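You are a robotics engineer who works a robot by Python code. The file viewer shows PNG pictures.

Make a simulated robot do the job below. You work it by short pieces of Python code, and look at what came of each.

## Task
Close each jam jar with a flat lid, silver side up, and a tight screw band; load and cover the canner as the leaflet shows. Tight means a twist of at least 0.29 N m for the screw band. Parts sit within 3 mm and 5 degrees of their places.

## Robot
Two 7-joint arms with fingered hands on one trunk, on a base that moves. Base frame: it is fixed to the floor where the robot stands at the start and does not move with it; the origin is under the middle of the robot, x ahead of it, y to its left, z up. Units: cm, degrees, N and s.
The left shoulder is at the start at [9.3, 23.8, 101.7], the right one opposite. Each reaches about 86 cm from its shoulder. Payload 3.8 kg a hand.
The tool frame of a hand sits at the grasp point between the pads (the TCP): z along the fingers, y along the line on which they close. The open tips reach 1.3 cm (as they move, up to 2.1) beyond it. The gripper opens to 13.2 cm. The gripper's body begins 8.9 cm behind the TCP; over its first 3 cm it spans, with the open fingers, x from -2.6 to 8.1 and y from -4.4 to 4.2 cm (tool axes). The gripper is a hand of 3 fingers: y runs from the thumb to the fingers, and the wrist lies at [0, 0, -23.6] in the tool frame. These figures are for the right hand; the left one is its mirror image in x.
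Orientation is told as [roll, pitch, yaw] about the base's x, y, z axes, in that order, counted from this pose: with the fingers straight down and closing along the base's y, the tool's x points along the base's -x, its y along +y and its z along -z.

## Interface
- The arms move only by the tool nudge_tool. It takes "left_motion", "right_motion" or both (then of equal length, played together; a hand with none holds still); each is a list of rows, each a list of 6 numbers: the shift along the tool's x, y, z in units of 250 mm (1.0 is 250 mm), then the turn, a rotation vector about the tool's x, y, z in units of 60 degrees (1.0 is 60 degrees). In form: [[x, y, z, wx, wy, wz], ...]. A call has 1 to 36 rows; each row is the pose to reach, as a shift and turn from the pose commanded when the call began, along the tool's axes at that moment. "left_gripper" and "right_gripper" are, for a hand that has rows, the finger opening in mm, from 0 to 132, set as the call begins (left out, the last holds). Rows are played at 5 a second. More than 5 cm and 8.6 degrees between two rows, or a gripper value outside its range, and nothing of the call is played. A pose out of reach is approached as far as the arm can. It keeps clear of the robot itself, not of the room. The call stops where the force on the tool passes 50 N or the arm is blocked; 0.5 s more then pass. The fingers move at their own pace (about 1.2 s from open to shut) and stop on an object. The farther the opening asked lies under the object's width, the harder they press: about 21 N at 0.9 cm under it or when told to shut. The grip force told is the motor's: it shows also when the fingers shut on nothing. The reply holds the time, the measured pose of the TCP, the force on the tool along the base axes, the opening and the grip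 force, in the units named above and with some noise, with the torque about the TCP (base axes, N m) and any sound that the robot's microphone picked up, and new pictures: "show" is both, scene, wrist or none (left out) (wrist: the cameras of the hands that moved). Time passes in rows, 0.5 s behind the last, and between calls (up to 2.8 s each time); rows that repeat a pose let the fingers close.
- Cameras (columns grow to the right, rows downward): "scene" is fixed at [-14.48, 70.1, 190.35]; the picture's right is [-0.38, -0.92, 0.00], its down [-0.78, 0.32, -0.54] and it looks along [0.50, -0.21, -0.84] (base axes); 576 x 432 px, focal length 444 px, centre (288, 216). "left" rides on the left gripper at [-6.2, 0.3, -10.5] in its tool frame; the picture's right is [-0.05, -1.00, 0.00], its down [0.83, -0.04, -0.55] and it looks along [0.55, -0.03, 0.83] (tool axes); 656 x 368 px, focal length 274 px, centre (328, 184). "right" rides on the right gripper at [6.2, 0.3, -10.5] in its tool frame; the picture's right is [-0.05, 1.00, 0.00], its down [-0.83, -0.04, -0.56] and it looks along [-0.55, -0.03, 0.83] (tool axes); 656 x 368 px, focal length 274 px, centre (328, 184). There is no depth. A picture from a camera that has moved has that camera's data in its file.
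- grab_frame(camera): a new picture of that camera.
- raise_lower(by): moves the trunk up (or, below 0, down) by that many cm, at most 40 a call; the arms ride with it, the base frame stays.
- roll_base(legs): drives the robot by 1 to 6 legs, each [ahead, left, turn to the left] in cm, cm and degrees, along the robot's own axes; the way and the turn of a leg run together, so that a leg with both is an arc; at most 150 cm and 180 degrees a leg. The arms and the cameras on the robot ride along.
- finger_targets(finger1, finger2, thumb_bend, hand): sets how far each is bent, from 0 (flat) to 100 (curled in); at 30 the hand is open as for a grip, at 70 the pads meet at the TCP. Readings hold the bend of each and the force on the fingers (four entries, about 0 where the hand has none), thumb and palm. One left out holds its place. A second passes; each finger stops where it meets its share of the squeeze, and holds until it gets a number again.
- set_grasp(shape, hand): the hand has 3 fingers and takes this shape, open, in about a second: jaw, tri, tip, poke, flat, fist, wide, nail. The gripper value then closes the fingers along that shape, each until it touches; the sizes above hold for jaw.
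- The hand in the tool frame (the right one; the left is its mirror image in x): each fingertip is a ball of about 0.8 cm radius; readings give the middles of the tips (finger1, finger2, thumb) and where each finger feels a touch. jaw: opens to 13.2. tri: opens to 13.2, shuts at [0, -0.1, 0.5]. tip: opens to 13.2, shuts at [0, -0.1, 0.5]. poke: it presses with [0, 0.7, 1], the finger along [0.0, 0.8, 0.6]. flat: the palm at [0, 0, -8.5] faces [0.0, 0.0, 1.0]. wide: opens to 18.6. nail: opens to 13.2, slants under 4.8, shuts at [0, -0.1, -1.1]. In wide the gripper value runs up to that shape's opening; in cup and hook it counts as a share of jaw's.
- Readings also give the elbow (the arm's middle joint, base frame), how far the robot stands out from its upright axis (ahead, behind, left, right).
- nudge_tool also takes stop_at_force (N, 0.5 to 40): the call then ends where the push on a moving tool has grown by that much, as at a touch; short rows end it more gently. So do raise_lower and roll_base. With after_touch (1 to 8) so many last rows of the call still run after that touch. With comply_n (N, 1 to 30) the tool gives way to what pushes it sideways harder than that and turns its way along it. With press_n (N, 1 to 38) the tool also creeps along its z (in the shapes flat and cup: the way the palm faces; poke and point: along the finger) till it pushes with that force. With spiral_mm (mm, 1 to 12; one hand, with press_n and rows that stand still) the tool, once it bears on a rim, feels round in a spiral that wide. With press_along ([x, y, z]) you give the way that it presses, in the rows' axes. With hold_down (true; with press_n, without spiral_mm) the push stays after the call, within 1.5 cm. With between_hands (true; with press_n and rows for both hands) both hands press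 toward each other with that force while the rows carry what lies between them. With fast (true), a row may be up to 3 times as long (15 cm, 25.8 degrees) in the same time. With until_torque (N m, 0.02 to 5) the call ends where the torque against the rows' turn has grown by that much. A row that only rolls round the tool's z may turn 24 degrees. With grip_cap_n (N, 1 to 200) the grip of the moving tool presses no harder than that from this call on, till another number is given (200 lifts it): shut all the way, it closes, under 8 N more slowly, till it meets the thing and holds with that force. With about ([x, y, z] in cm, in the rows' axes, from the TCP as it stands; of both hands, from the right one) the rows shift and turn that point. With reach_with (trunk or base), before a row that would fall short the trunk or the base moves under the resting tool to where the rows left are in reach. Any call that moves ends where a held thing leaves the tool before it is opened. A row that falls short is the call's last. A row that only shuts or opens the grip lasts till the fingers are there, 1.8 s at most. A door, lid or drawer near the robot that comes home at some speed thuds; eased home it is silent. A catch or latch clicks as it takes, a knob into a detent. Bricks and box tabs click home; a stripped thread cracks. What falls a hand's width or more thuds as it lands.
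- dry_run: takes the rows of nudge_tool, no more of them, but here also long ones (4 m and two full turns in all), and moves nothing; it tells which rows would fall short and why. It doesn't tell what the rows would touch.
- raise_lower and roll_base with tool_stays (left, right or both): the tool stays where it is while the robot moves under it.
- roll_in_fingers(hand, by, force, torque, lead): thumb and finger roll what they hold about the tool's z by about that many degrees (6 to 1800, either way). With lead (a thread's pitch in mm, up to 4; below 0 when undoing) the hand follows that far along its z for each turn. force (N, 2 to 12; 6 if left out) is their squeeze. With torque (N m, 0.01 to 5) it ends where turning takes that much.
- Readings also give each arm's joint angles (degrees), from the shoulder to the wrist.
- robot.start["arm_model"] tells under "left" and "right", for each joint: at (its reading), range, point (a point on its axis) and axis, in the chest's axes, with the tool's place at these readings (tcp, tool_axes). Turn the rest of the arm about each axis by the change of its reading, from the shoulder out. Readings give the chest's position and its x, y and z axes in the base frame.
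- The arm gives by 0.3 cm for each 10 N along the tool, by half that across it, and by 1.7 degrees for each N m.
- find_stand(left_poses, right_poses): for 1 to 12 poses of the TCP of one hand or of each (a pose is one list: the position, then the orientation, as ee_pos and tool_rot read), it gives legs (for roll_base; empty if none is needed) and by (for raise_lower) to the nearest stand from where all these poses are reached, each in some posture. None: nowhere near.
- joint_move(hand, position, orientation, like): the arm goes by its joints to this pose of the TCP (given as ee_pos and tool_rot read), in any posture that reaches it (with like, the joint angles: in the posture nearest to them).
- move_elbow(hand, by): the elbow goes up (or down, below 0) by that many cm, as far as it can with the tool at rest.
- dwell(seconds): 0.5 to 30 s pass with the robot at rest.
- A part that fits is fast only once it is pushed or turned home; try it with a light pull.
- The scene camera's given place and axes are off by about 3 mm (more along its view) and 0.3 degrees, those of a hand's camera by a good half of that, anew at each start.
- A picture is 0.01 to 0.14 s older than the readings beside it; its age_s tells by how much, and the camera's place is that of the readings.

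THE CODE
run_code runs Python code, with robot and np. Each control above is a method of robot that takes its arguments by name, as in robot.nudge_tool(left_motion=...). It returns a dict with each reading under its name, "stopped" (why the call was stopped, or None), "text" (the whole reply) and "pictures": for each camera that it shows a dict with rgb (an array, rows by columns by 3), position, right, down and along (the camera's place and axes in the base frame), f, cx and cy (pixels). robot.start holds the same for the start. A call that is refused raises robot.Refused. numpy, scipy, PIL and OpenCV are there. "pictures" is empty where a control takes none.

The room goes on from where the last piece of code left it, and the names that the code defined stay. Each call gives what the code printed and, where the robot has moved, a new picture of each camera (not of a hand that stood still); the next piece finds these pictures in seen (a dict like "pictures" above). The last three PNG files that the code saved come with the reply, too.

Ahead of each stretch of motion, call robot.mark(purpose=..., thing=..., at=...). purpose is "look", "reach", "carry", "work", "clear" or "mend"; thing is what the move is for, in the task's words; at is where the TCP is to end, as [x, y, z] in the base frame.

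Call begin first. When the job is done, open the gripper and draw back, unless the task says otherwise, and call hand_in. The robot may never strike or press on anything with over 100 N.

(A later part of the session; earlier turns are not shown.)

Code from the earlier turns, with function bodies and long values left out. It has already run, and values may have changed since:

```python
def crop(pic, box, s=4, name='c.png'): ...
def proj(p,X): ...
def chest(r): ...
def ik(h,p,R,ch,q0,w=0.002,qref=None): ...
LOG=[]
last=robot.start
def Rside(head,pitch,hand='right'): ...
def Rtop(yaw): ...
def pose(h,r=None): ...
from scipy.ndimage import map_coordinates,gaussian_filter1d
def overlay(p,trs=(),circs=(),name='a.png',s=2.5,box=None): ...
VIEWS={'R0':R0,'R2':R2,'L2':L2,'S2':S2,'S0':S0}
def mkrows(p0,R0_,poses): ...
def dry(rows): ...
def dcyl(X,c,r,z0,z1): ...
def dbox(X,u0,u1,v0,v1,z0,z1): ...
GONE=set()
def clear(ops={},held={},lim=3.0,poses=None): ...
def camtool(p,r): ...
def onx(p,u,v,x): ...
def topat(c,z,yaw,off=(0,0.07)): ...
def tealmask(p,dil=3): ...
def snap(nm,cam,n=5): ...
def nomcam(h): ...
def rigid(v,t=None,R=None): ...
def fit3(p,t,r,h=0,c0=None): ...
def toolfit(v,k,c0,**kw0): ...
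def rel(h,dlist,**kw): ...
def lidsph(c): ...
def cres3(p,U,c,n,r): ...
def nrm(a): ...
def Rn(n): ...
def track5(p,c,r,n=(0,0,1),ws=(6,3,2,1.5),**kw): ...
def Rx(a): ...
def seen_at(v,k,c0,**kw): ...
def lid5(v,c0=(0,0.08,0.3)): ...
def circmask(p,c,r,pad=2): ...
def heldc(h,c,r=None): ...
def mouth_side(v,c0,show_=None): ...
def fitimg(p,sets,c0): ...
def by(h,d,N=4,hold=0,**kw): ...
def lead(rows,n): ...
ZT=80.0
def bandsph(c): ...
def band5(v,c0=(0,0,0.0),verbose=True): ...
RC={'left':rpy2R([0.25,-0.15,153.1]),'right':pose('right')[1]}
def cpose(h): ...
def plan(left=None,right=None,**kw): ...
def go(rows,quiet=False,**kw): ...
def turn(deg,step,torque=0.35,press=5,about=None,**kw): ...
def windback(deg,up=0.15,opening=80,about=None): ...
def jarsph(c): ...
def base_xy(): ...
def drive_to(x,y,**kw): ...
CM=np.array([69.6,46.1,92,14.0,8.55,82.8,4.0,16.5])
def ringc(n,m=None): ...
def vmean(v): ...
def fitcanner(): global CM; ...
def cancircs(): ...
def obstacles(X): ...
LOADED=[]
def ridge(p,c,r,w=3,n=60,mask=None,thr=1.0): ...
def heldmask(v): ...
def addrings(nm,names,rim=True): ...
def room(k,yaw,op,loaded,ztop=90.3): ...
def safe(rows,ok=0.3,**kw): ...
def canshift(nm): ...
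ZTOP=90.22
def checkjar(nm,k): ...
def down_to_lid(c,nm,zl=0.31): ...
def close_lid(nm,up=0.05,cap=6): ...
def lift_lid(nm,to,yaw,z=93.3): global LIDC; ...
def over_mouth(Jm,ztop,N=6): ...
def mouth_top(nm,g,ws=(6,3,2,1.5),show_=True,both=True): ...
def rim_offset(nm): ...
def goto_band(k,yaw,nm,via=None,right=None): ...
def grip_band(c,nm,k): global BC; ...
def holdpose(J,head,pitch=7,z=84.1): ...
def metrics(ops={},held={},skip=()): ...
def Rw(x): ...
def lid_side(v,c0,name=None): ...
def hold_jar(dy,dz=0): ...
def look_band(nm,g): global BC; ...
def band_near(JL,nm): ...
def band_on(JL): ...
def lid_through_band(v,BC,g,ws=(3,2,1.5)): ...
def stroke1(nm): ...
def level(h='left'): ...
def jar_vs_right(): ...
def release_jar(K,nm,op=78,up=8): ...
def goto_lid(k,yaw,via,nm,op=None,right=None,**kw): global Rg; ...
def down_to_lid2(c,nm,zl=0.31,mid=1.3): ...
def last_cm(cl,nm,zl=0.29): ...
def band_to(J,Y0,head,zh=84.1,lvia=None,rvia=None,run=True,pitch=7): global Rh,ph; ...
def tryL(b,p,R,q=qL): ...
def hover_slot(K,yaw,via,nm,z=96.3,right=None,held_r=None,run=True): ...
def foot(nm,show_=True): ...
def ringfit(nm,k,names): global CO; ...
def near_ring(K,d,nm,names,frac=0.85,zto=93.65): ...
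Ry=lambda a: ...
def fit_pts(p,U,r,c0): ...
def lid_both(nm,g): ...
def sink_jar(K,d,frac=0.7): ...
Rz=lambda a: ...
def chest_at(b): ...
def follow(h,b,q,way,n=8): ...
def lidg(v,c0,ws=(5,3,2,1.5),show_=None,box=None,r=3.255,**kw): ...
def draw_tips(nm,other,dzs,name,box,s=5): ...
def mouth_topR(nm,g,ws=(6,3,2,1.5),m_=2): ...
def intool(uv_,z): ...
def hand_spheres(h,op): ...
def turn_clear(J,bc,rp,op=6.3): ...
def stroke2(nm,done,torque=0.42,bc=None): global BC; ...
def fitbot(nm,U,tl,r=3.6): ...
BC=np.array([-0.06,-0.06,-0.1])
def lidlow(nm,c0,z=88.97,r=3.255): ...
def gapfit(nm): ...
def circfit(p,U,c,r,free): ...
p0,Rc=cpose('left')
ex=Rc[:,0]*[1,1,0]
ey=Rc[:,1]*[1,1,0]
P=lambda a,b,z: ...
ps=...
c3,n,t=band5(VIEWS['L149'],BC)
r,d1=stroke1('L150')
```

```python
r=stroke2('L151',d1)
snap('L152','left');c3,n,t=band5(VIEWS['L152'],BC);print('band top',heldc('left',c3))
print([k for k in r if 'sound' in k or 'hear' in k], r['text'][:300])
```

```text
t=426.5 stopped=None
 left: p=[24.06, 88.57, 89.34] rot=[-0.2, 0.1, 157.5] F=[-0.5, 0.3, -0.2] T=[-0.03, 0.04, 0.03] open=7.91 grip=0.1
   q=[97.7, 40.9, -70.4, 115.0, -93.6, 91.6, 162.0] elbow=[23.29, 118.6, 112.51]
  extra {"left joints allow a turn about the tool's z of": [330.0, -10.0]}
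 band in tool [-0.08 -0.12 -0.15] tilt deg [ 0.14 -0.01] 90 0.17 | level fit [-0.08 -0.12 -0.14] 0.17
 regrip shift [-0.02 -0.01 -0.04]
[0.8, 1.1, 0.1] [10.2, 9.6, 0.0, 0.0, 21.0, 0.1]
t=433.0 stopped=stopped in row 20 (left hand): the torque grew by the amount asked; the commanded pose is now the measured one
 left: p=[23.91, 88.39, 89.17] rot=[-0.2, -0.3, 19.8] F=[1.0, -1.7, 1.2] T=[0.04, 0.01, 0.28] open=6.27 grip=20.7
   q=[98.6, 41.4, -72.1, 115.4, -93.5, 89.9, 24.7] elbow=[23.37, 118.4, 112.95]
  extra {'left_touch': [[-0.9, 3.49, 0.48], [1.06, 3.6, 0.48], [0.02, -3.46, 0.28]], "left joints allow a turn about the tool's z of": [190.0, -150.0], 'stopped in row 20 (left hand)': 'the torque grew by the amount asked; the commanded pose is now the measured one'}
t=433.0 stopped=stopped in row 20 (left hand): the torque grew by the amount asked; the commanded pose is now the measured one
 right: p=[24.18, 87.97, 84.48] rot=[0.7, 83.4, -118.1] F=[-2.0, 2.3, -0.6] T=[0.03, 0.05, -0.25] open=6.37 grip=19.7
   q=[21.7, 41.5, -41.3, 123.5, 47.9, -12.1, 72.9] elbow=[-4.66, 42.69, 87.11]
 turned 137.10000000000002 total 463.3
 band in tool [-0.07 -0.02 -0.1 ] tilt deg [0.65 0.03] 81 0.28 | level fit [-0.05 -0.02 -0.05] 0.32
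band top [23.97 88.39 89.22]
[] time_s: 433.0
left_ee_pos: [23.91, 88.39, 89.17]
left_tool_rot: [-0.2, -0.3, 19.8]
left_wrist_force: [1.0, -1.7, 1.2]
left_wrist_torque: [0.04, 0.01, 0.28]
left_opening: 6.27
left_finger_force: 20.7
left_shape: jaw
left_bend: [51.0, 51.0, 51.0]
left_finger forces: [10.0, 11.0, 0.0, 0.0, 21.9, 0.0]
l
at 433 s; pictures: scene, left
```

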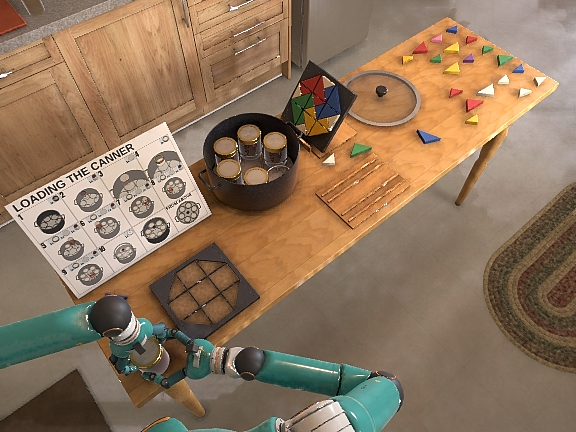

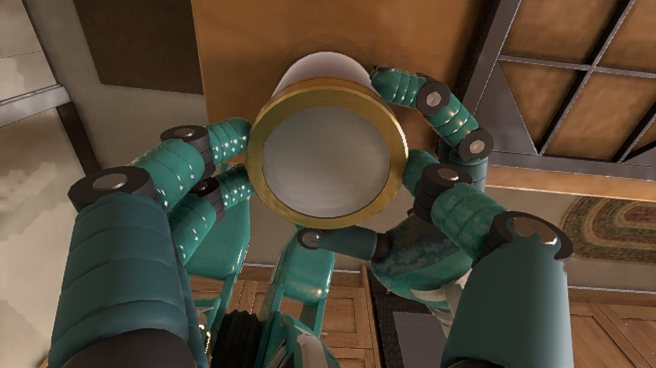

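```python
for l in LOG:
    if l.get('stopped') and 'torque grew' in l['stopped']: print(l['time_s'],l['left_ee_pos'],l['left_wrist_torque'],l['right_wrist_torque'],l['left_tool_rot'])
print([ (l['time_s'],k,v) for l in LOG for k,v in l.items() if 'sound' in k or 'micro' in k or 'heard' in k])
for yaw in (45,50,57,65,210,216,222):
    print(yaw,[np.round(room('FR',yaw,op,LOADED),2) for op in(6.4,7.2,7.4)])
```

```text
67.2 [51.92, -3.71, 89.06] [-0.02, -0.03, 0.02] [0.04, 0.03, -0.03] [0.1, 0.0, -92.6]
68.5 [51.97, -3.68, 89.06] [0.0, -0.05, 0.23] [-0.01, 0.01, -0.26] [-0.2, 0.2, -95.7]
136.1 [65.07, -19.07, 89.12] [0.08, 0.0, 0.21] [-0.02, -0.01, -0.22] [0.1, 0.5, 22.7]
206.0 [62.7, -43.01, 89.13] [0.17, 0.06, 0.15] [-0.02, 0.02, -0.2] [-0.4, 0.3, 17.3]
283.2 [51.45, -3.98, 89.09] [0.04, 0.01, 0.22] [-0.04, -0.01, -0.22] [-0.2, -0.1, 19.5]
361.5 [45.25, 34.04, 89.06] [0.01, 0.01, 0.27] [0.02, 0.05, -0.2] [0.0, 0.1, 20.4]
433.0 [23.91, 88.39, 89.17] [0.04, 0.01, 0.28] [0.03, 0.05, -0.25] [-0.2, -0.3, 19.8]
[(15.9, 'heard', 'thud')]
45 [array([ 1.32, -0.24]), array([ 1.26, -0.37]), array([ 1.24, -0.4 ])]
50 [array([ 0.97, -0.01]), array([ 0.89, -0.15]), array([ 0.87, -0.18])]
57 [array([0.51, 0.41]), array([0.41, 0.28]), array([0.38, 0.22])]
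65 [array([0.03, 0.26]), array([-0.1 , -0.02]), array([-0.13, -0.09])]
210 [array([0.32, 0.25]), array([ 0.2 , -0.03]), array([ 0.17, -0.09])]
216 [array([0.68, 0.21]), array([0.59, 0.11]), array([0.56, 0.09])]
222 [array([ 1.08, -0.12]), array([ 1.01, -0.25]), array([ 0.99, -0.28])]
at 433 s; pictures: none, as the robot has not moved
```

```python
level();RC['right']=pose('right')[1];GONE.add('J1');BC=np.array([-0.06,-0.05,-0.1])
b=np.array(last['robot x, y, heading'][:2]);BS=np.array([8.5,27.0])
pl,Rl=cpose('left');pr,Rr=cpose('right')
cF=ringc('FR');print(cF)
pc,Rcy=topat(np.r_[cF[:2]-BS+b,0],104.8,57,BC[:2])
pk=np.r_[b+[30,-24],94.8];Rk=Rside(80,10)
rows=plan(left=[(pl+[0,0,7.5],Rl),(pl+[3,1.5,14.5],Rtop(30)),(pc,Rcy)],right=[(pr-5.5*Rr[:,2],Rr),(pr-11*Rr[:,2]+[0,0,3],Rr),(pk,Rk)],vmax=2.8,blend=1.0)
print(len(rows['left_motion']),pc,pk)
ok=safe(lead(rows,2),ops={'right':10.2},held={'left':jarsph(BC)});jar_vs_right();print(ok)
m=metrics(ops={'right':10.2},held={'left':jarsph(BC)});print({k:round(float(v),1) for k,v in m.items() if v<35})
for (a,_),(c_,_) in zip(plan.poses['left'][:8],plan.poses['right'][:8]): print(a,c_)
ch=chest(last);q=np.array(last['left_joint angles'],float)
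for p_,R_ in plan.poses['left']: q,e=ik('left',p_,R_,ch,q)
print(np.round(q),e)
for z in(96,90): q,e=ik('left',np.r_[pc[:2],z],Rcy,ch,q);print(np.round(q),e)
```

```text
[62.69 40.13 83.92]
14 [ 39.9   99.47 104.8 ] [15.79 62.36 94.8 ]
 clear left {'table': (1.1, 1)}
 clear right {'table': (2.5, 1), 'tray': (1.4, 1)}
 hands apart 1.4 1
 jar to right hand 1.0
True
{('left', 'table'): 1.1, ('left', 'leaflet'): 8.9, ('left', 'tray'): 4.4, ('right', 'table'): 2.5, ('right', 'rack'): 30.6, ('right', 'leaflet'): 21.1, ('right', 'tray'): 1.4, ('right', 'canner'): 33.7, ('right', 'wrist'): 29.3, 'apart': 1.4}
[23.91 88.39 90.19] [23.72 87.14 84.59]
[23.91 88.39 91.92] [22.95 85.72 84.78]
[23.92 88.39 94.32] [21.9  83.82 85.21]
[24.25 88.56 96.91] [20.82 81.86 86.16]
[25.05 88.96 99.34] [19.83 80.04 87.49]
[ 26.09  89.48 101.68] [19.01 78.09 88.7 ]
[ 27.48  90.36 103.29] [18.43 75.93 89.68]
[ 29.43  91.74 103.89] [17.98 73.62 90.55]
[111.  52. -65.  82. -81. 103.  23.] 4.40286946176014e-05
[102.  52. -68.  87. -87.  95.  25.] 0.00022577327660562027
[ 97.  51. -70.  88. -91.  89.  25.] 0.00010617199796632114
at 433 s; pictures: scene
```

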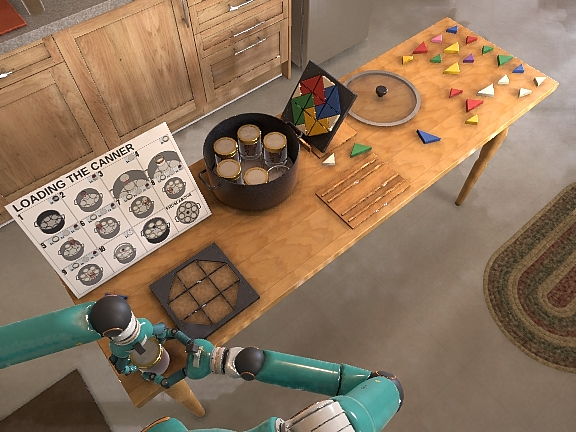

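```python
robot.mark(purpose='carry',thing='closed jam jar',at=[float(cF[0]),float(cF[1]),90.2])
r=go(lead(rows,2),right_gripper=102);print(r['left_finger forces'])
snap('L153','left');c3,n,t=band5(VIEWS['L153'],BC);foot('L153')
```

```text
t=437.9 stopped=None
 left: p=[40.06, 99.64, 104.68] rot=[-0.1, 0.0, 56.4] F=[-0.5, -0.1, -4.7] T=[0.0, -0.03, -0.02] open=6.25 grip=21.2
   q=[109.9, 52.0, -64.1, 82.6, -82.1, 103.5, 23.1] elbow=[21.55, 122.11, 121.22]
 right: p=[15.92, 62.3, 95.01] rot=[-0.5, 79.9, -100.4] F=[0.6, 0.8, 0.2] T=[-0.02, 0.02, -0.03] open=10.16 grip=0.1
   q=[33.0, 111.9, -62.0, 124.6, 21.3, 55.5, 123.6] elbow=[-4.98, 31.27, 122.69]
  extra {'left_touch': [[-0.88, 3.47, 0.54], [0.96, 3.48, 0.51], [0.01, -3.48, 0.3]], "left joints allow a turn about the tool's z of": [190.0, -150.0], "right joints allow a turn about the tool's z of": [40.0, -290.0]}
[10.7, 10.3, 0.0, 0.0, 20.3, 0.0]
 band in tool [-0.05 -0.02 -0.07] tilt deg [-0.71  1.38] 82 0.35 | level fit [-0.08 -0.02 -0.16] 0.6
 foot [40.1  99.64 96.18] 61 0.21 in tool [-0.02 -0.02  8.5 ]
at 438 s; pictures: scene, right, left
```

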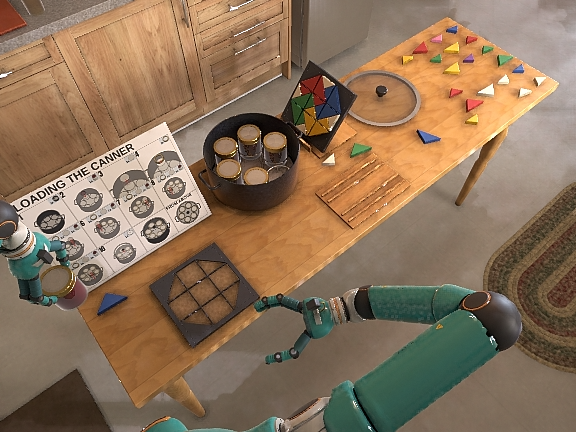

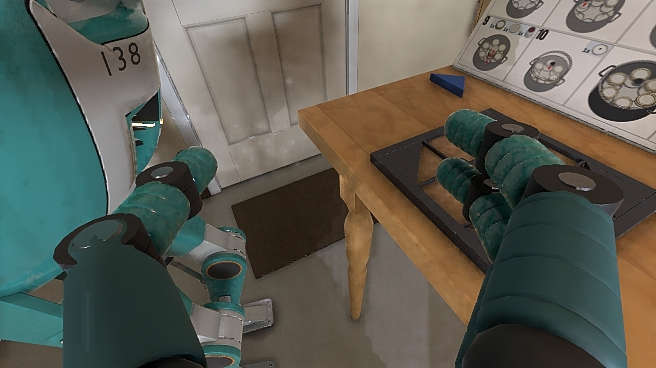

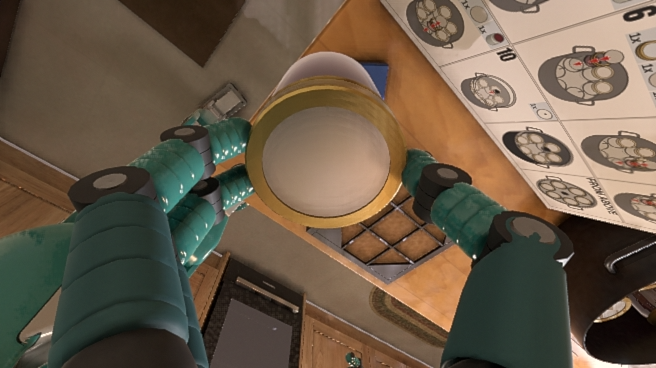

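```python
r=drive_to(*BS)
snap('L154','left',8);band5(VIEWS['L154'],BC)
overlay(rigid(VIEWS['L154']),[],cancircs()+[(np.r_[ringc(k)[:2],ZTOP],2.785) for k in LOADED],s=2.5)
print(heldc('left',BC),cF)
```

```text
t=457.8 stopped=None
 left: p=[62.7, 40.5, 104.58] rot=[-0.1, -0.1, 56.4] F=[0.0, 0.2, -5.4] T=[0.0, 0.01, 0.01] open=6.22 grip=21.2
   q=[109.9, 52.1, -64.1, 82.8, -82.1, 103.4, 23.2] elbow=[44.03, 63.16, 120.7]
 right: p=[38.6, 3.32, 94.95] rot=[-0.6, 79.9, -100.5] F=[0.0, -0.5, -0.3] T=[-0.03, 0.02, 0.01] open=10.16 grip=0.1
   q=[32.9, 111.9, -62.1, 124.7, 21.3, 55.4, 123.5] elbow=[17.72, -27.47, 122.4]
 base=[8.25, 27.29, 0.3] chest=[10.34, 27.31, 113.73] pitch=18.7
 band in tool [-0.04  0.02 -0.01] tilt deg [1.17 0.33] 87 0.2 | level fit [-0.02  0.02  0.05] 0.36
[ 62.77  40.52 104.68] [62.69 40.13 83.92]
at 458 s; pictures: scene, right, left, a.png
```

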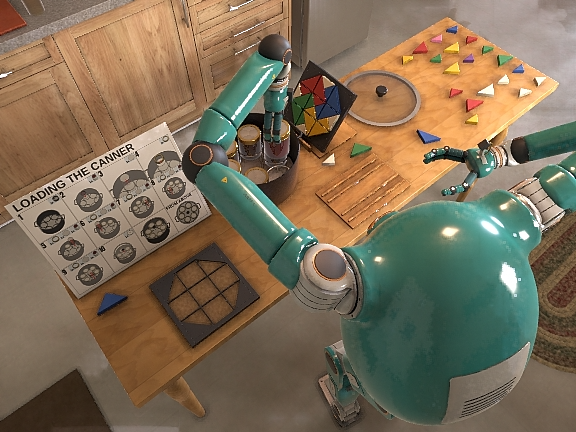

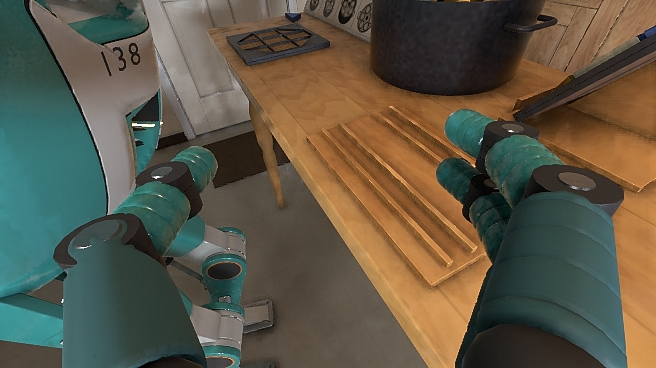

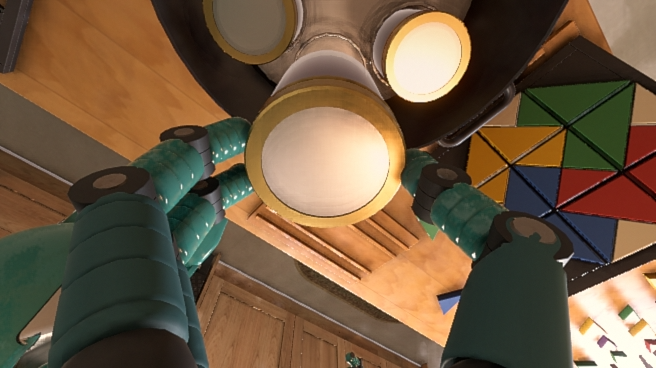

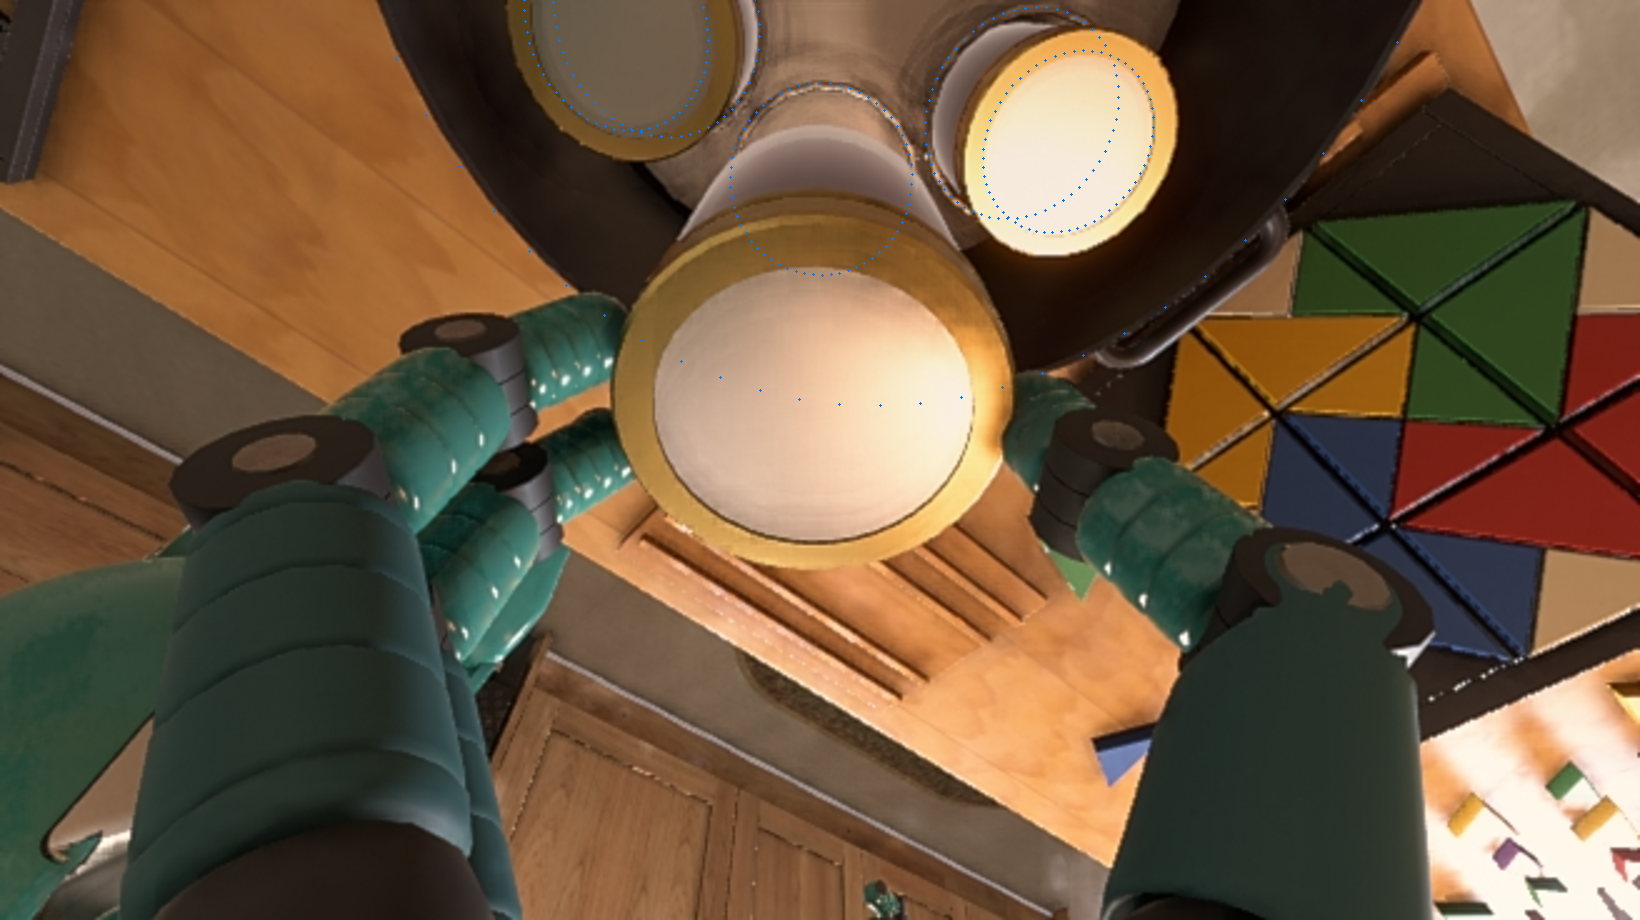

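```python
BC=np.array([-0.05,0.0,-0.08])
rc,trs=ringfit('L154','FR',['FR']);print(rc)
for k in('R','FL'): checkjar('L154',k)
p0,R0=cpose('left');pe,Re=topat(0.5*(rc+cF),96.3,57,BC[:2])
rows=plan(left=[(np.r_[pe[:2],101.5],Re),(pe,Re)],vmax=2.4,blend=1.0)
if safe(rows,held={'left':jarsph(BC)}):
    r=go(rows);snap('L155','left',8);band5(VIEWS['L155'],BC);fc,tf=foot('L155');rc,trs=ringfit('L155','FR',['FR']);print('ring-foot',rc-fc)
    for k in('R','FL'): checkjar('L155',k)
    overlay(rigid(VIEWS['L155']),[tf],cancircs()+[(np.r_[ringc(k)[:2],ZTOP],2.785) for k in LOADED]+[(fc,3.55)],box=(60,0,600,260),s=3)
```

```text
rings [('FR', 15)] shift [ 0.01 -0.16] rms 1.21
[62.7  39.97 83.92]
 jar R [70.98 38.01 90.22] 90 0.19 | 5dof [71.01 37.96 90.09] [ 0.22 -1.29] ring [71.02 38.11 83.92]
 jar FL [60.36 48.09 90.22] 53 0.22 | 5dof [60.31 48.07 90.15] [-1.65 -1.62] ring [60.28 48.36 83.92]
 clear left {'canner': (1.5, 5), 'in_R': (1.4, 4), 'in_FL': (1.5, 4)}
 hands apart 36.8 3
t=459.1 stopped=None
 left: p=[62.71, 40.15, 96.32] rot=[-0.2, 0.0, 56.4] F=[0.1, 0.6, -4.0] T=[0.02, -0.01, -0.02] open=6.22 grip=20.6
   q=[102.2, 51.0, -66.8, 86.7, -87.4, 95.7, 24.8] elbow=[44.26, 63.73, 116.76]
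  extra {'left_touch': [[-1.0, 3.5, 0.48], [1.05, 3.46, 0.46], [0.02, -3.41, 0.26]], "left joints allow a turn about the tool's z of": [190.0, -150.0]}
 band in tool [-0.04  0.03 -0.06] tilt deg [ 0.26 -0.89] 81 0.36 | level fit [-0.04  0.04 -0.06] 0.46
 foot [62.83 40.23 87.8 ] 60 0.22 in tool [-0.13 -0.03  8.52]
 rings [('FR', 12)] shift [-0.22  0.06] rms 1.37
ring-foot [-0.36 -0.03 -3.88]
 jar R [70.94 38.07 90.22] 83 0.15 | 5dof [70.96 38.05 90.18] [ 0.09 -0.13] ring [71.02 38.11 83.92]
 jar FL [60.22 48.2  90.22] 50 0.18 | 5dof [60.21 48.2  90.23] [-0.85 -0.96] ring [60.28 48.36 83.92]
at 459 s; pictures: scene, left, a.png
```

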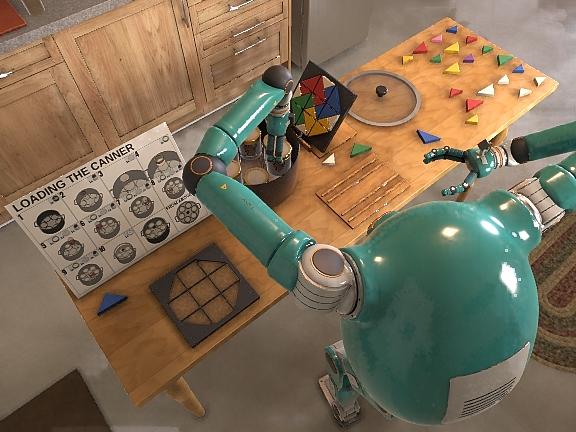

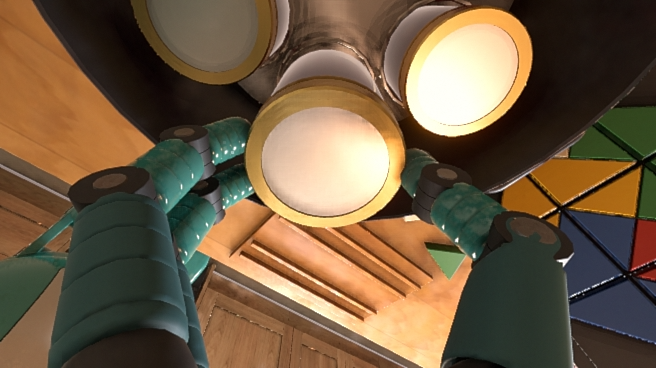

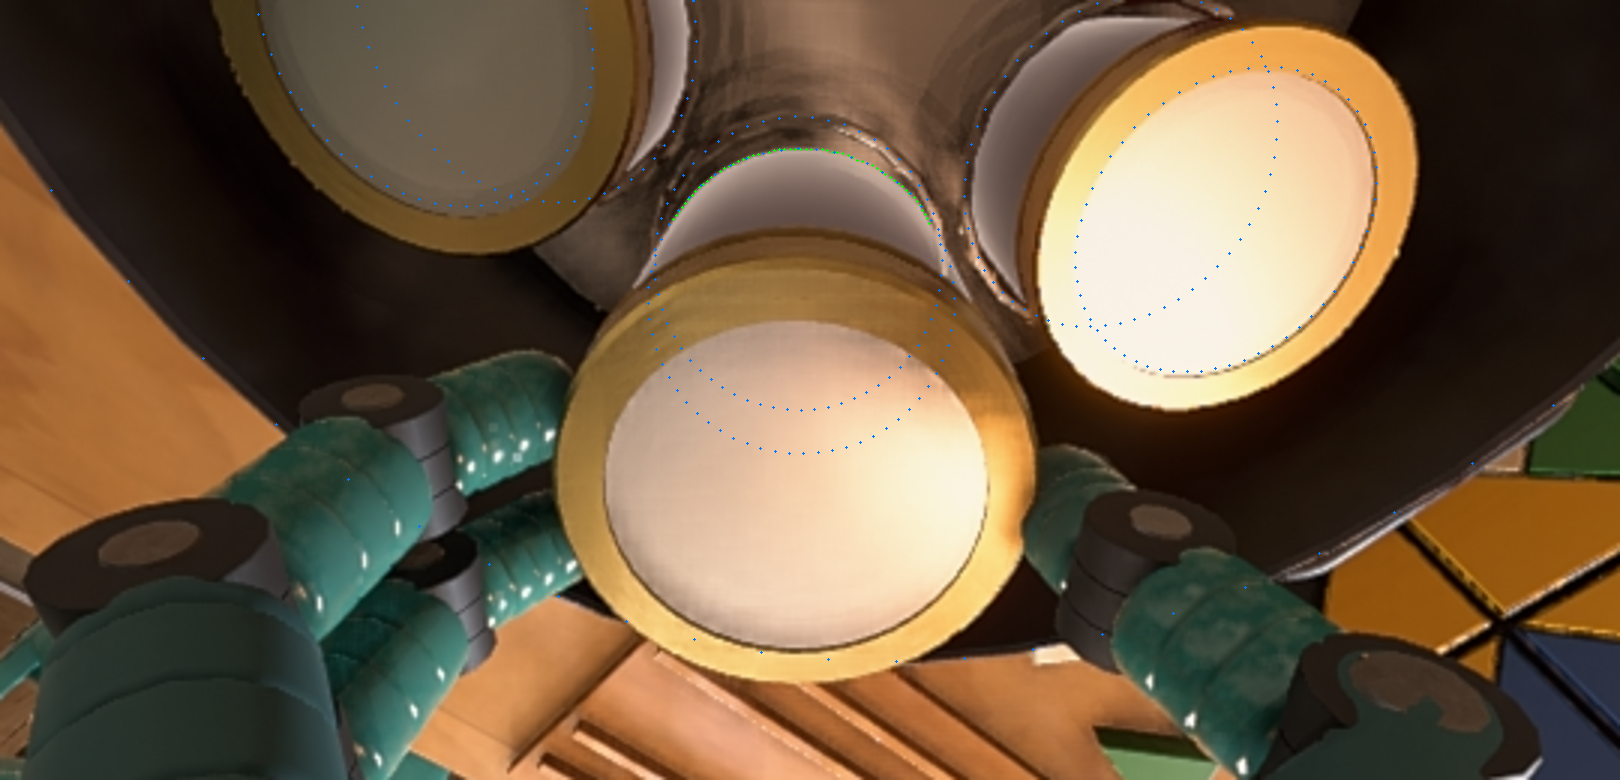

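```python
d=near_ring('FR',np.array([-0.22,-0.13]),'L156',['FR'])
for k in('R','FL'): checkjar('L156',k)
print(heldc('left',BC))
```

```text
[62.35, 40.07, 93.62] [-0.2, 0.0, 56.4] [0.0, -0.1, -5.2] None
 band in tool [-0.05  0.03 -0.06] tilt deg [ 0.25 -0.82] 84 0.38 | level fit [-0.04  0.04 -0.07] 0.44
 foot [62.47 40.15 85.1 ] 60 0.19 in tool [-0.14 -0.03  8.52]
 rings [('FR', 8)] shift [-0.27  0.06] rms 0.9
ring-foot [-0.06  0.04 -1.18]
 jar R [70.9  37.99 90.22] 85 0.27 | 5dof [70.95 37.95 90.15] [ 0.26 -0.39] ring [71.02 38.11 83.92]
 jar FL [60.25 48.1  90.22] 48 0.27 | 5dof [60.19 48.09 90.11] [-0.24 -0.8 ] ring [60.28 48.36 83.92]
[62.38 40.11 93.7 ]
at 460 s; pictures: scene, left, a.png
```

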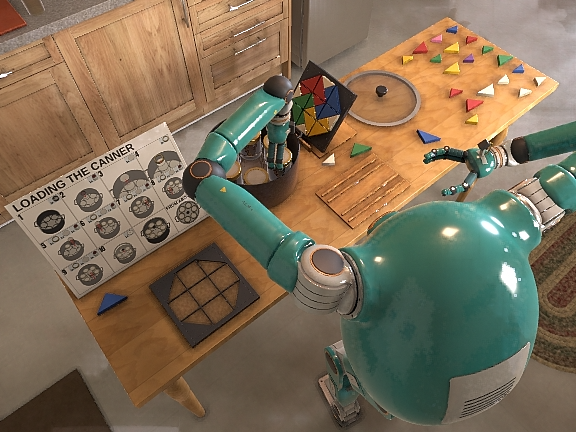

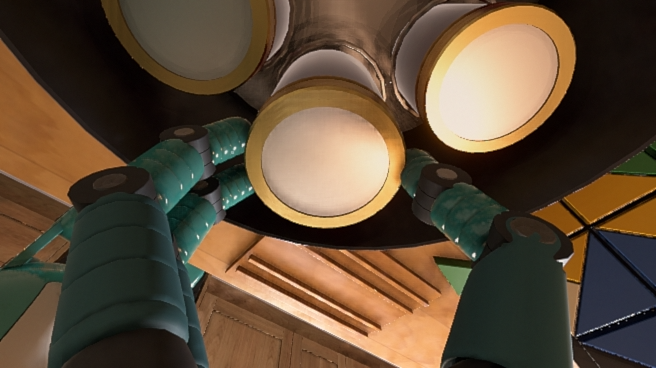

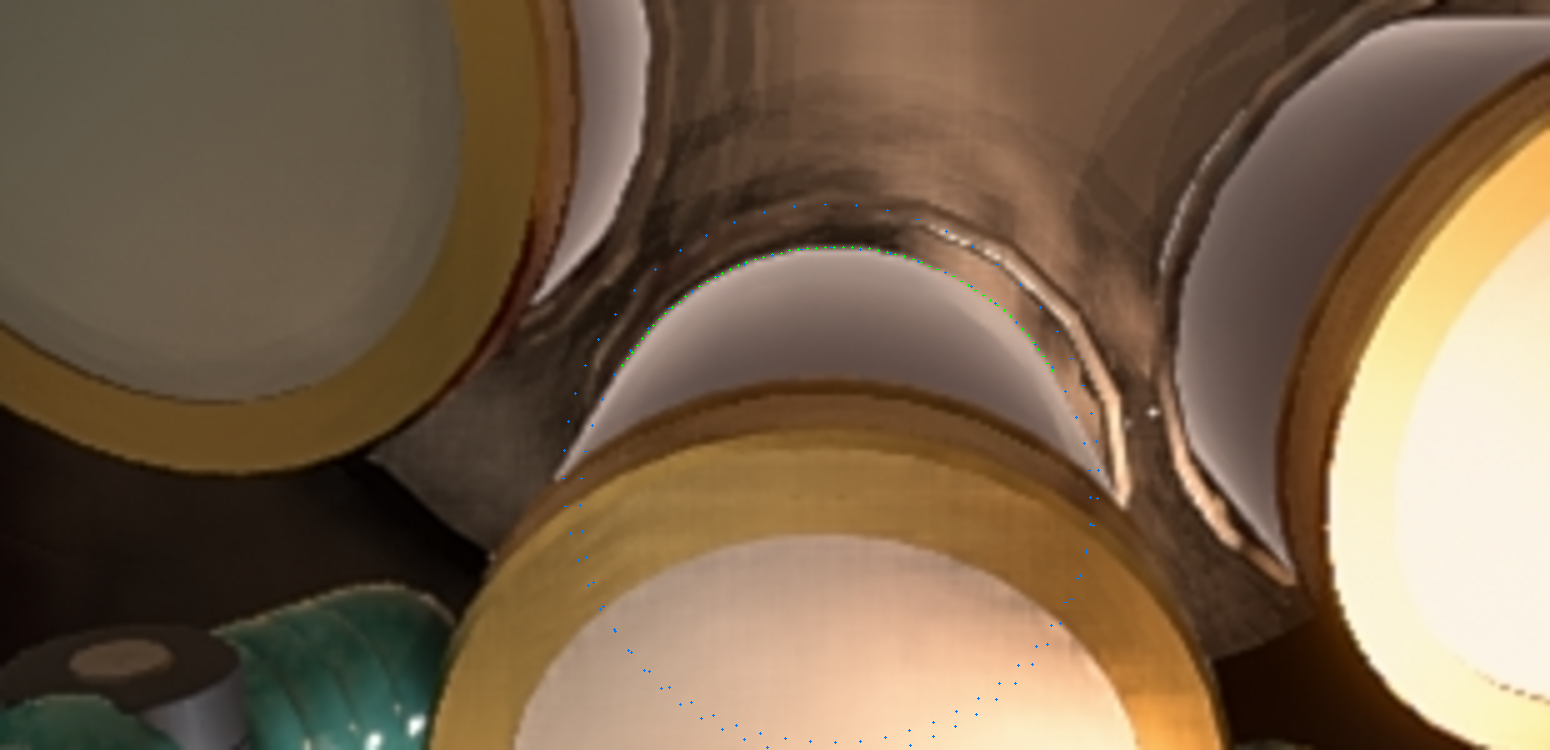

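```python
crop(VIEWS['L156'],(255,25,415,115),s=10,name='c.png')
p=rigid(VIEWS['L156'])
U=np.array([(930,228),(965,240),(1000,260),(1040,292),(1075,328),(1098,375),(1115,420),(1122,480),(830,212),(760,225),(700,255),(650,300),(606,358)])/5+[160,0]
print(circfit(p,U,cF,CM[6],None),circfit(p,U[:8],cF,CM[6],None),circfit(p,U,cF,CM[6],'r'),CM[6])
```

```text
(array([62.59, 40.  ]), np.float64(0.39)) (array([62.65, 39.87]), np.float64(0.11)) (array([62.5 , 39.86,  4.04]), np.float64(0.21)) 3.9049046197845594
at 460 s; pictures: c.png
```

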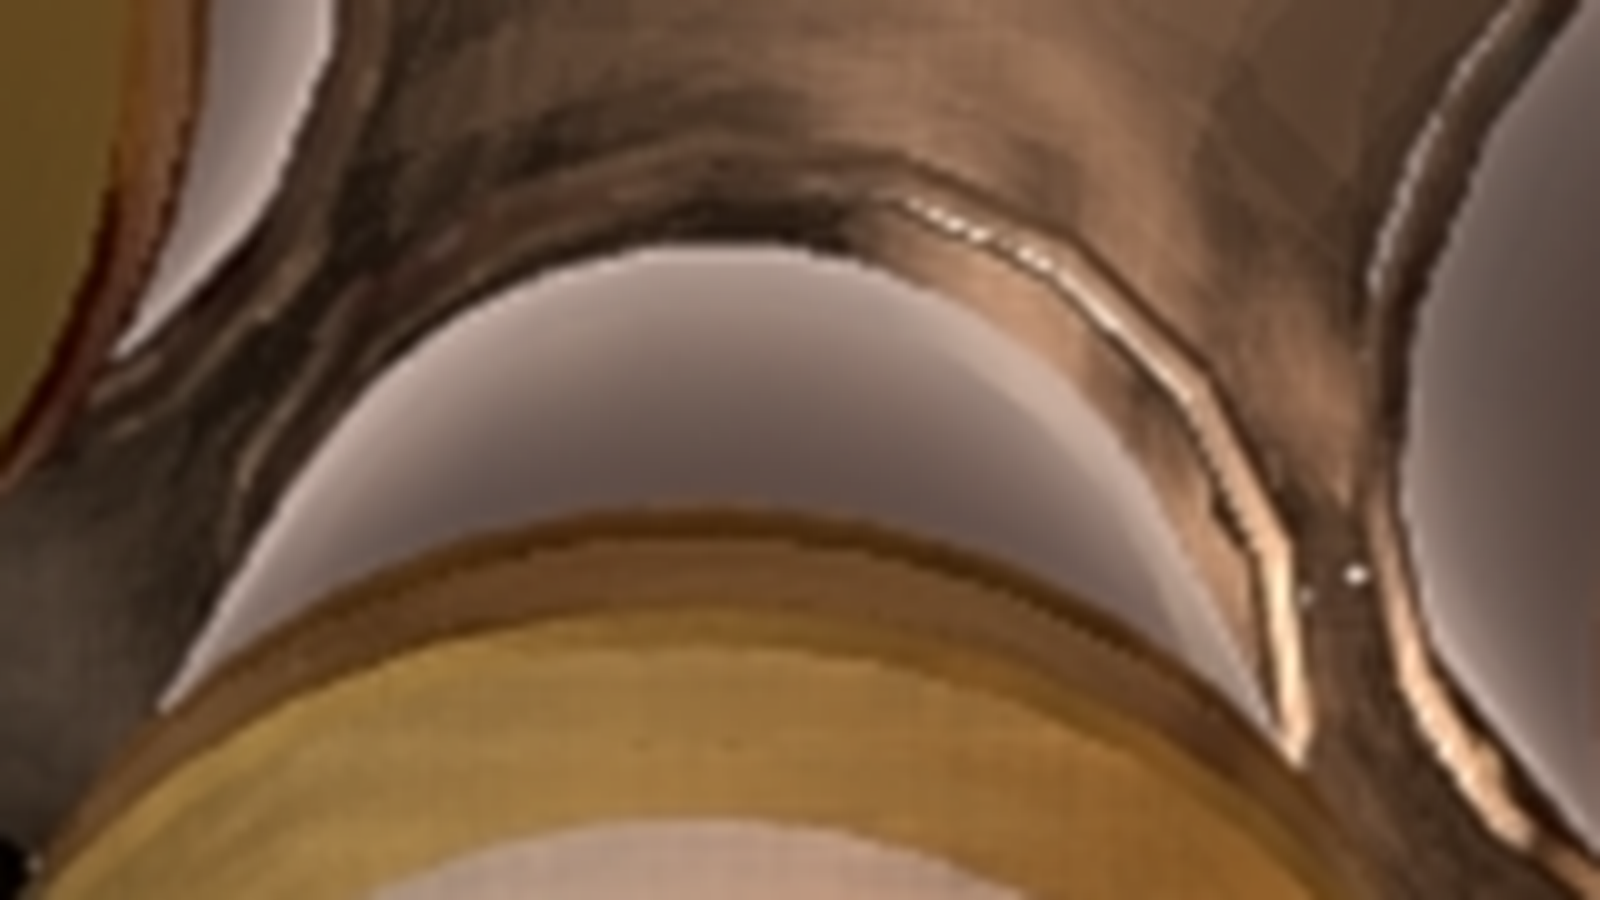

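```python
U=np.array([(245,490),(350,310),(520,215),(710,165),(890,185),(1055,255),(1190,390),(1272,560),(1292,740)])/10+[255,25]
print(circfit(p,U,cF,CM[6],None),circfit(p,U,cF,3.95,None),circfit(p,U,cF,CM[6],'r'))
fc,tf=foot('L156');print(fc,heldc('left',BC))
S=hand_spheres('left',7.4);S0=hand_spheres('left',6.3)
for c_ in([62.5,40.1],[62.55,40.0],[62.6,39.95]):
  for yaw in(55,56.4,58,60):
    pp,R=topat(np.array(c_),90.25,yaw,BC[:2]);o=[]
    for SS in(S0,S):
        X=SS[:,:3]@R.T+pp
        a=13.6-np.linalg.norm(X[:,:2]-(CM[:2]+[-0.1,-0.1]),axis=1);b_=X[:,2]-CM[2]
        dw=np.where(b_<0,a,np.hypot(np.maximum(np.abs(a+.14)-.14,0),b_))-SS[:,3]
        o+=[dw.min()]+[(dcyl(X,np.array(j),3.58,ZT,90.25)-SS[:,3]).min() for j in([70.92,37.98,0],[60.22,48.1,0])]
    print(c_,yaw,np.round(o,2))
```

```text
(array([62.66, 40.02]), np.float64(0.24)) (array([62.62, 39.99]), np.float64(0.1)) (array([62.55, 39.94,  4.02]), np.float64(0.07))
 foot [62.47 40.15 85.1 ] 60 0.19 in tool [-0.14 -0.03  8.52]
[62.47 40.15 85.1 ] [62.38 40.11 93.7 ]
[62.5, 40.1] 55 [ 0.67  0.63  0.1   0.55  0.29 -0.04]
[62.5, 40.1] 56.4 [0.58 0.57 0.19 0.46 0.22 0.06]
[62.5, 40.1] 58 [0.48 0.5  0.29 0.36 0.14 0.18]
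[62.5, 40.1] 60 [0.37 0.43 0.43 0.23 0.06 0.33]
[62.55, 40.0] 55 [0.68 0.59 0.18 0.57 0.25 0.04]
[62.55, 40.0] 56.4 [0.59 0.52 0.27 0.47 0.18 0.14]
[62.55, 40.0] 58 [0.49 0.46 0.37 0.37 0.11 0.25]
[62.55, 40.0] 60 [0.38 0.38 0.51 0.24 0.02 0.41]
[62.6, 39.95] 55 [0.71 0.54 0.22 0.6  0.22 0.07]
[62.6, 39.95] 56.4 [0.62 0.48 0.31 0.5  0.15 0.17]
[62.6, 39.95] 58 [0.52 0.41 0.41 0.4  0.07 0.28]
[62.6, 39.95] 60 [ 0.4   0.34  0.54  0.27 -0.02  0.44]
at 460 s; pictures: none, as the robot has not moved
```

```python
r=sink_jar('FR',np.array([0.15,-0.16]),frac=0.9)
snap('L157','left',8);band5(VIEWS['L157'],BC)
for k in('R','FL'): checkjar('L157',k)
```

```text
t=463.3 stopped=stopped in row 12 (left hand): the force on the tool changed by as much as was asked; the commanded pose now lies on the row's line, as far along as the tool got
 left: p=[62.58, 39.87, 90.33] rot=[-0.1, 0.0, 56.4] F=[0.2, 0.2, -1.8] T=[0.05, 0.01, 0.02] open=6.22 grip=20.8
   q=[97.0, 49.5, -69.1, 87.5, -91.7, 90.4, 25.3] elbow=[44.3, 63.82, 113.66]
  extra {'left_touch': [[-0.92, 3.58, 0.49], [0.99, 3.53, 0.54], [0.0, -3.42, 0.29]], "left joints allow a turn about the tool's z of": [190.0, -140.0], 'stopped in row 12 (left hand)': "the force on the tool changed by as much as was asked; the commanded pose now lies on the row's line, as far along as the tool got"}
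jar [62.61 39.91 90.41] [62.62 39.9  81.41] [62.69 40.13 83.92]
 band in tool [-0.05  0.03 -0.02] tilt deg [0.6  0.32] 90 0.2 | level fit [-0.04  0.02  0.01] 0.26
 jar R [71.03 37.97 90.22] 85 0.32 | 5dof [70.99 38.03 90.32] [ 0.53 -0.49] ring [71.02 38.11 83.92]
 jar FL [60.2  48.17 90.22] 46 0.22 | 5dof [60.1  48.17 90.08] [ 0.32 -1.35] ring [60.28 48.36 83.92]
at 463 s; pictures: scene, left
```

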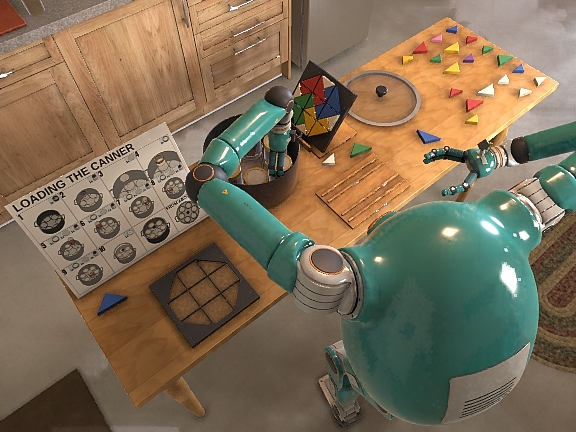

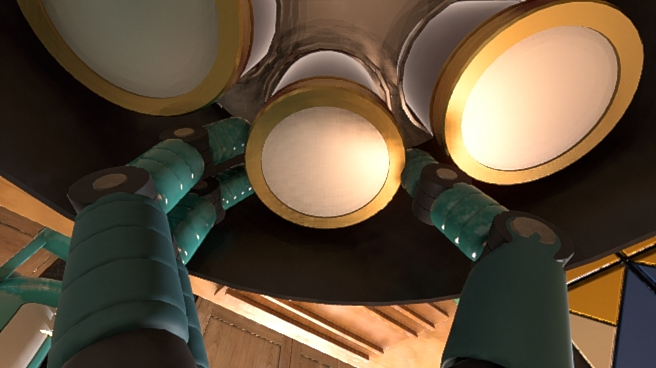

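```python
r=release_jar('FR','L158',op=73,up=13.7)
for k in LOADED:
    try: checkjar('L158',k)
    except Exception as e: print(k,'not seen')
```

```text
t=465.7 stopped=None
 left: p=[62.44, 39.83, 103.92] rot=[-0.2, 0.0, 56.4] F=[0.1, 0.5, 0.1] T=[0.0, -0.03, 0.0] open=7.3 grip=0.1
   q=[108.9, 51.3, -63.5, 83.6, -82.9, 103.2, 24.4] elbow=[44.5, 62.92, 120.54]
  extra {"left joints allow a turn about the tool's z of": [190.0, -150.0]}
 jar FR [62.74 39.79 90.22] 90 0.13 | 5dof [62.73 39.77 90.14] [-0.   -0.82] ring [62.69 40.13 83.92]
BL not seen
BR not seen
L not seen
 jar R [71.01 37.91 90.22] 90 0.16 | 5dof [71.04 37.88 90.11] [ 0.11 -0.63] ring [71.02 38.11 83.92]
 jar FL [60.37 48.01 90.22] 47 0.16 | 5dof [60.31 48.   90.09] [-1.34 -2.3 ] ring [60.28 48.36 83.92]
 jar FR [62.74 39.79 90.22] 90 0.13 | 5dof [62.73 39.77 90.14] [-0.   -0.82] ring [62.69 40.13 83.92]
at 466 s; pictures: scene, left, a.png
```

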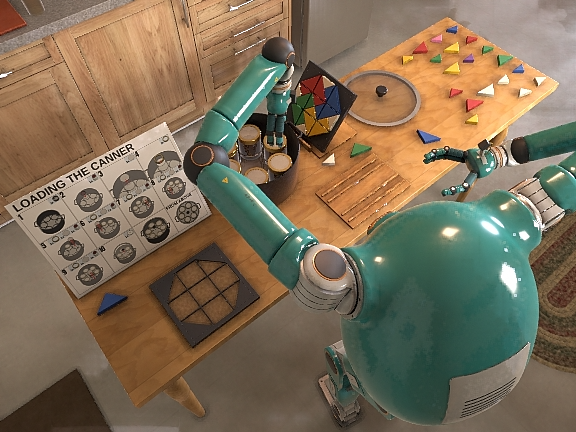

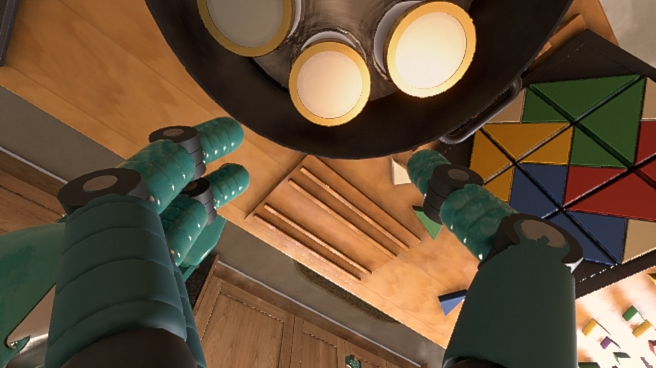

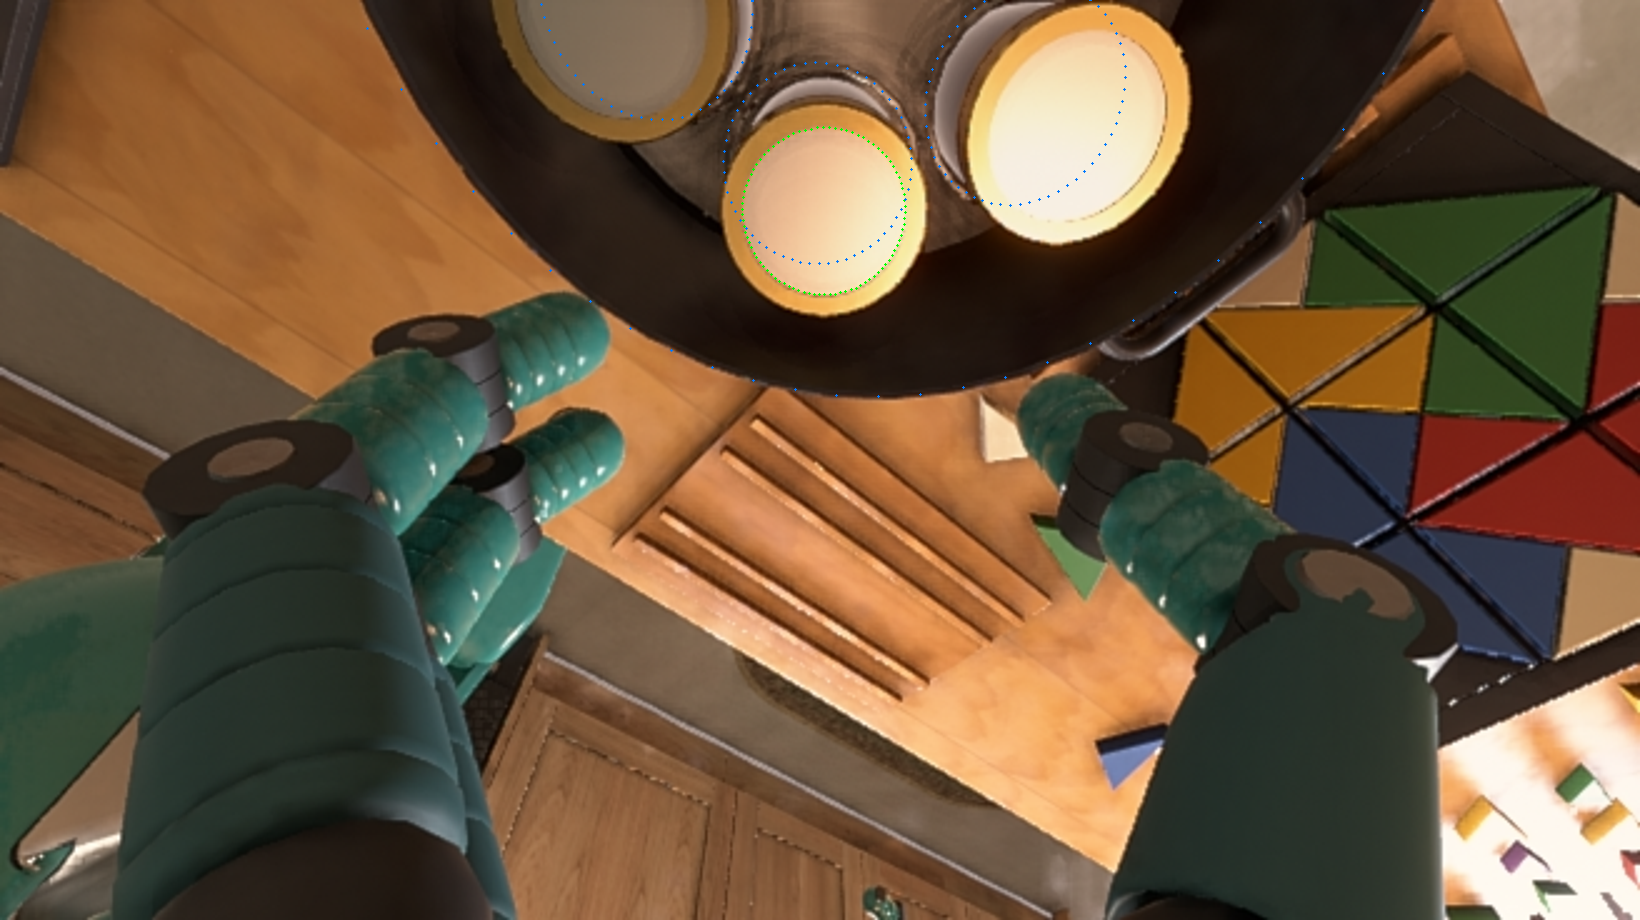

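```python
cv=np.array([85.5,-7.5,82])
out=[]
for nm,v in VIEWS.items():
    if v.get('cam') in('left','right'):
        p=rigid(v);d=cv-p['position']
        if d@p['along']>5:
            u=proj(p,cv[None])[0]
            if 20<u[0]<636 and 15<u[1]<353: out.append((round(float(np.linalg.norm(d)),1),nm,np.round(u),np.round(p['position'],1)))
for o in sorted(out,key=lambda o:o[0])[:40]: print(o)
crop(VIEWS['L153'],(380,0,656,230),s=4,name='c.png')
```

```text
Traceback (most recent call last):
  File "code248", line 5, in <module>
    p=rigid(v);d=cv-p['position']
  File "code22", line 29, in rigid
    if t is None: t,R=pose(v['cam'],v['rd'])
                                    ~^^^^^^
KeyError: 'rd'
at 466 s; pictures: none, as the robot has not moved
```

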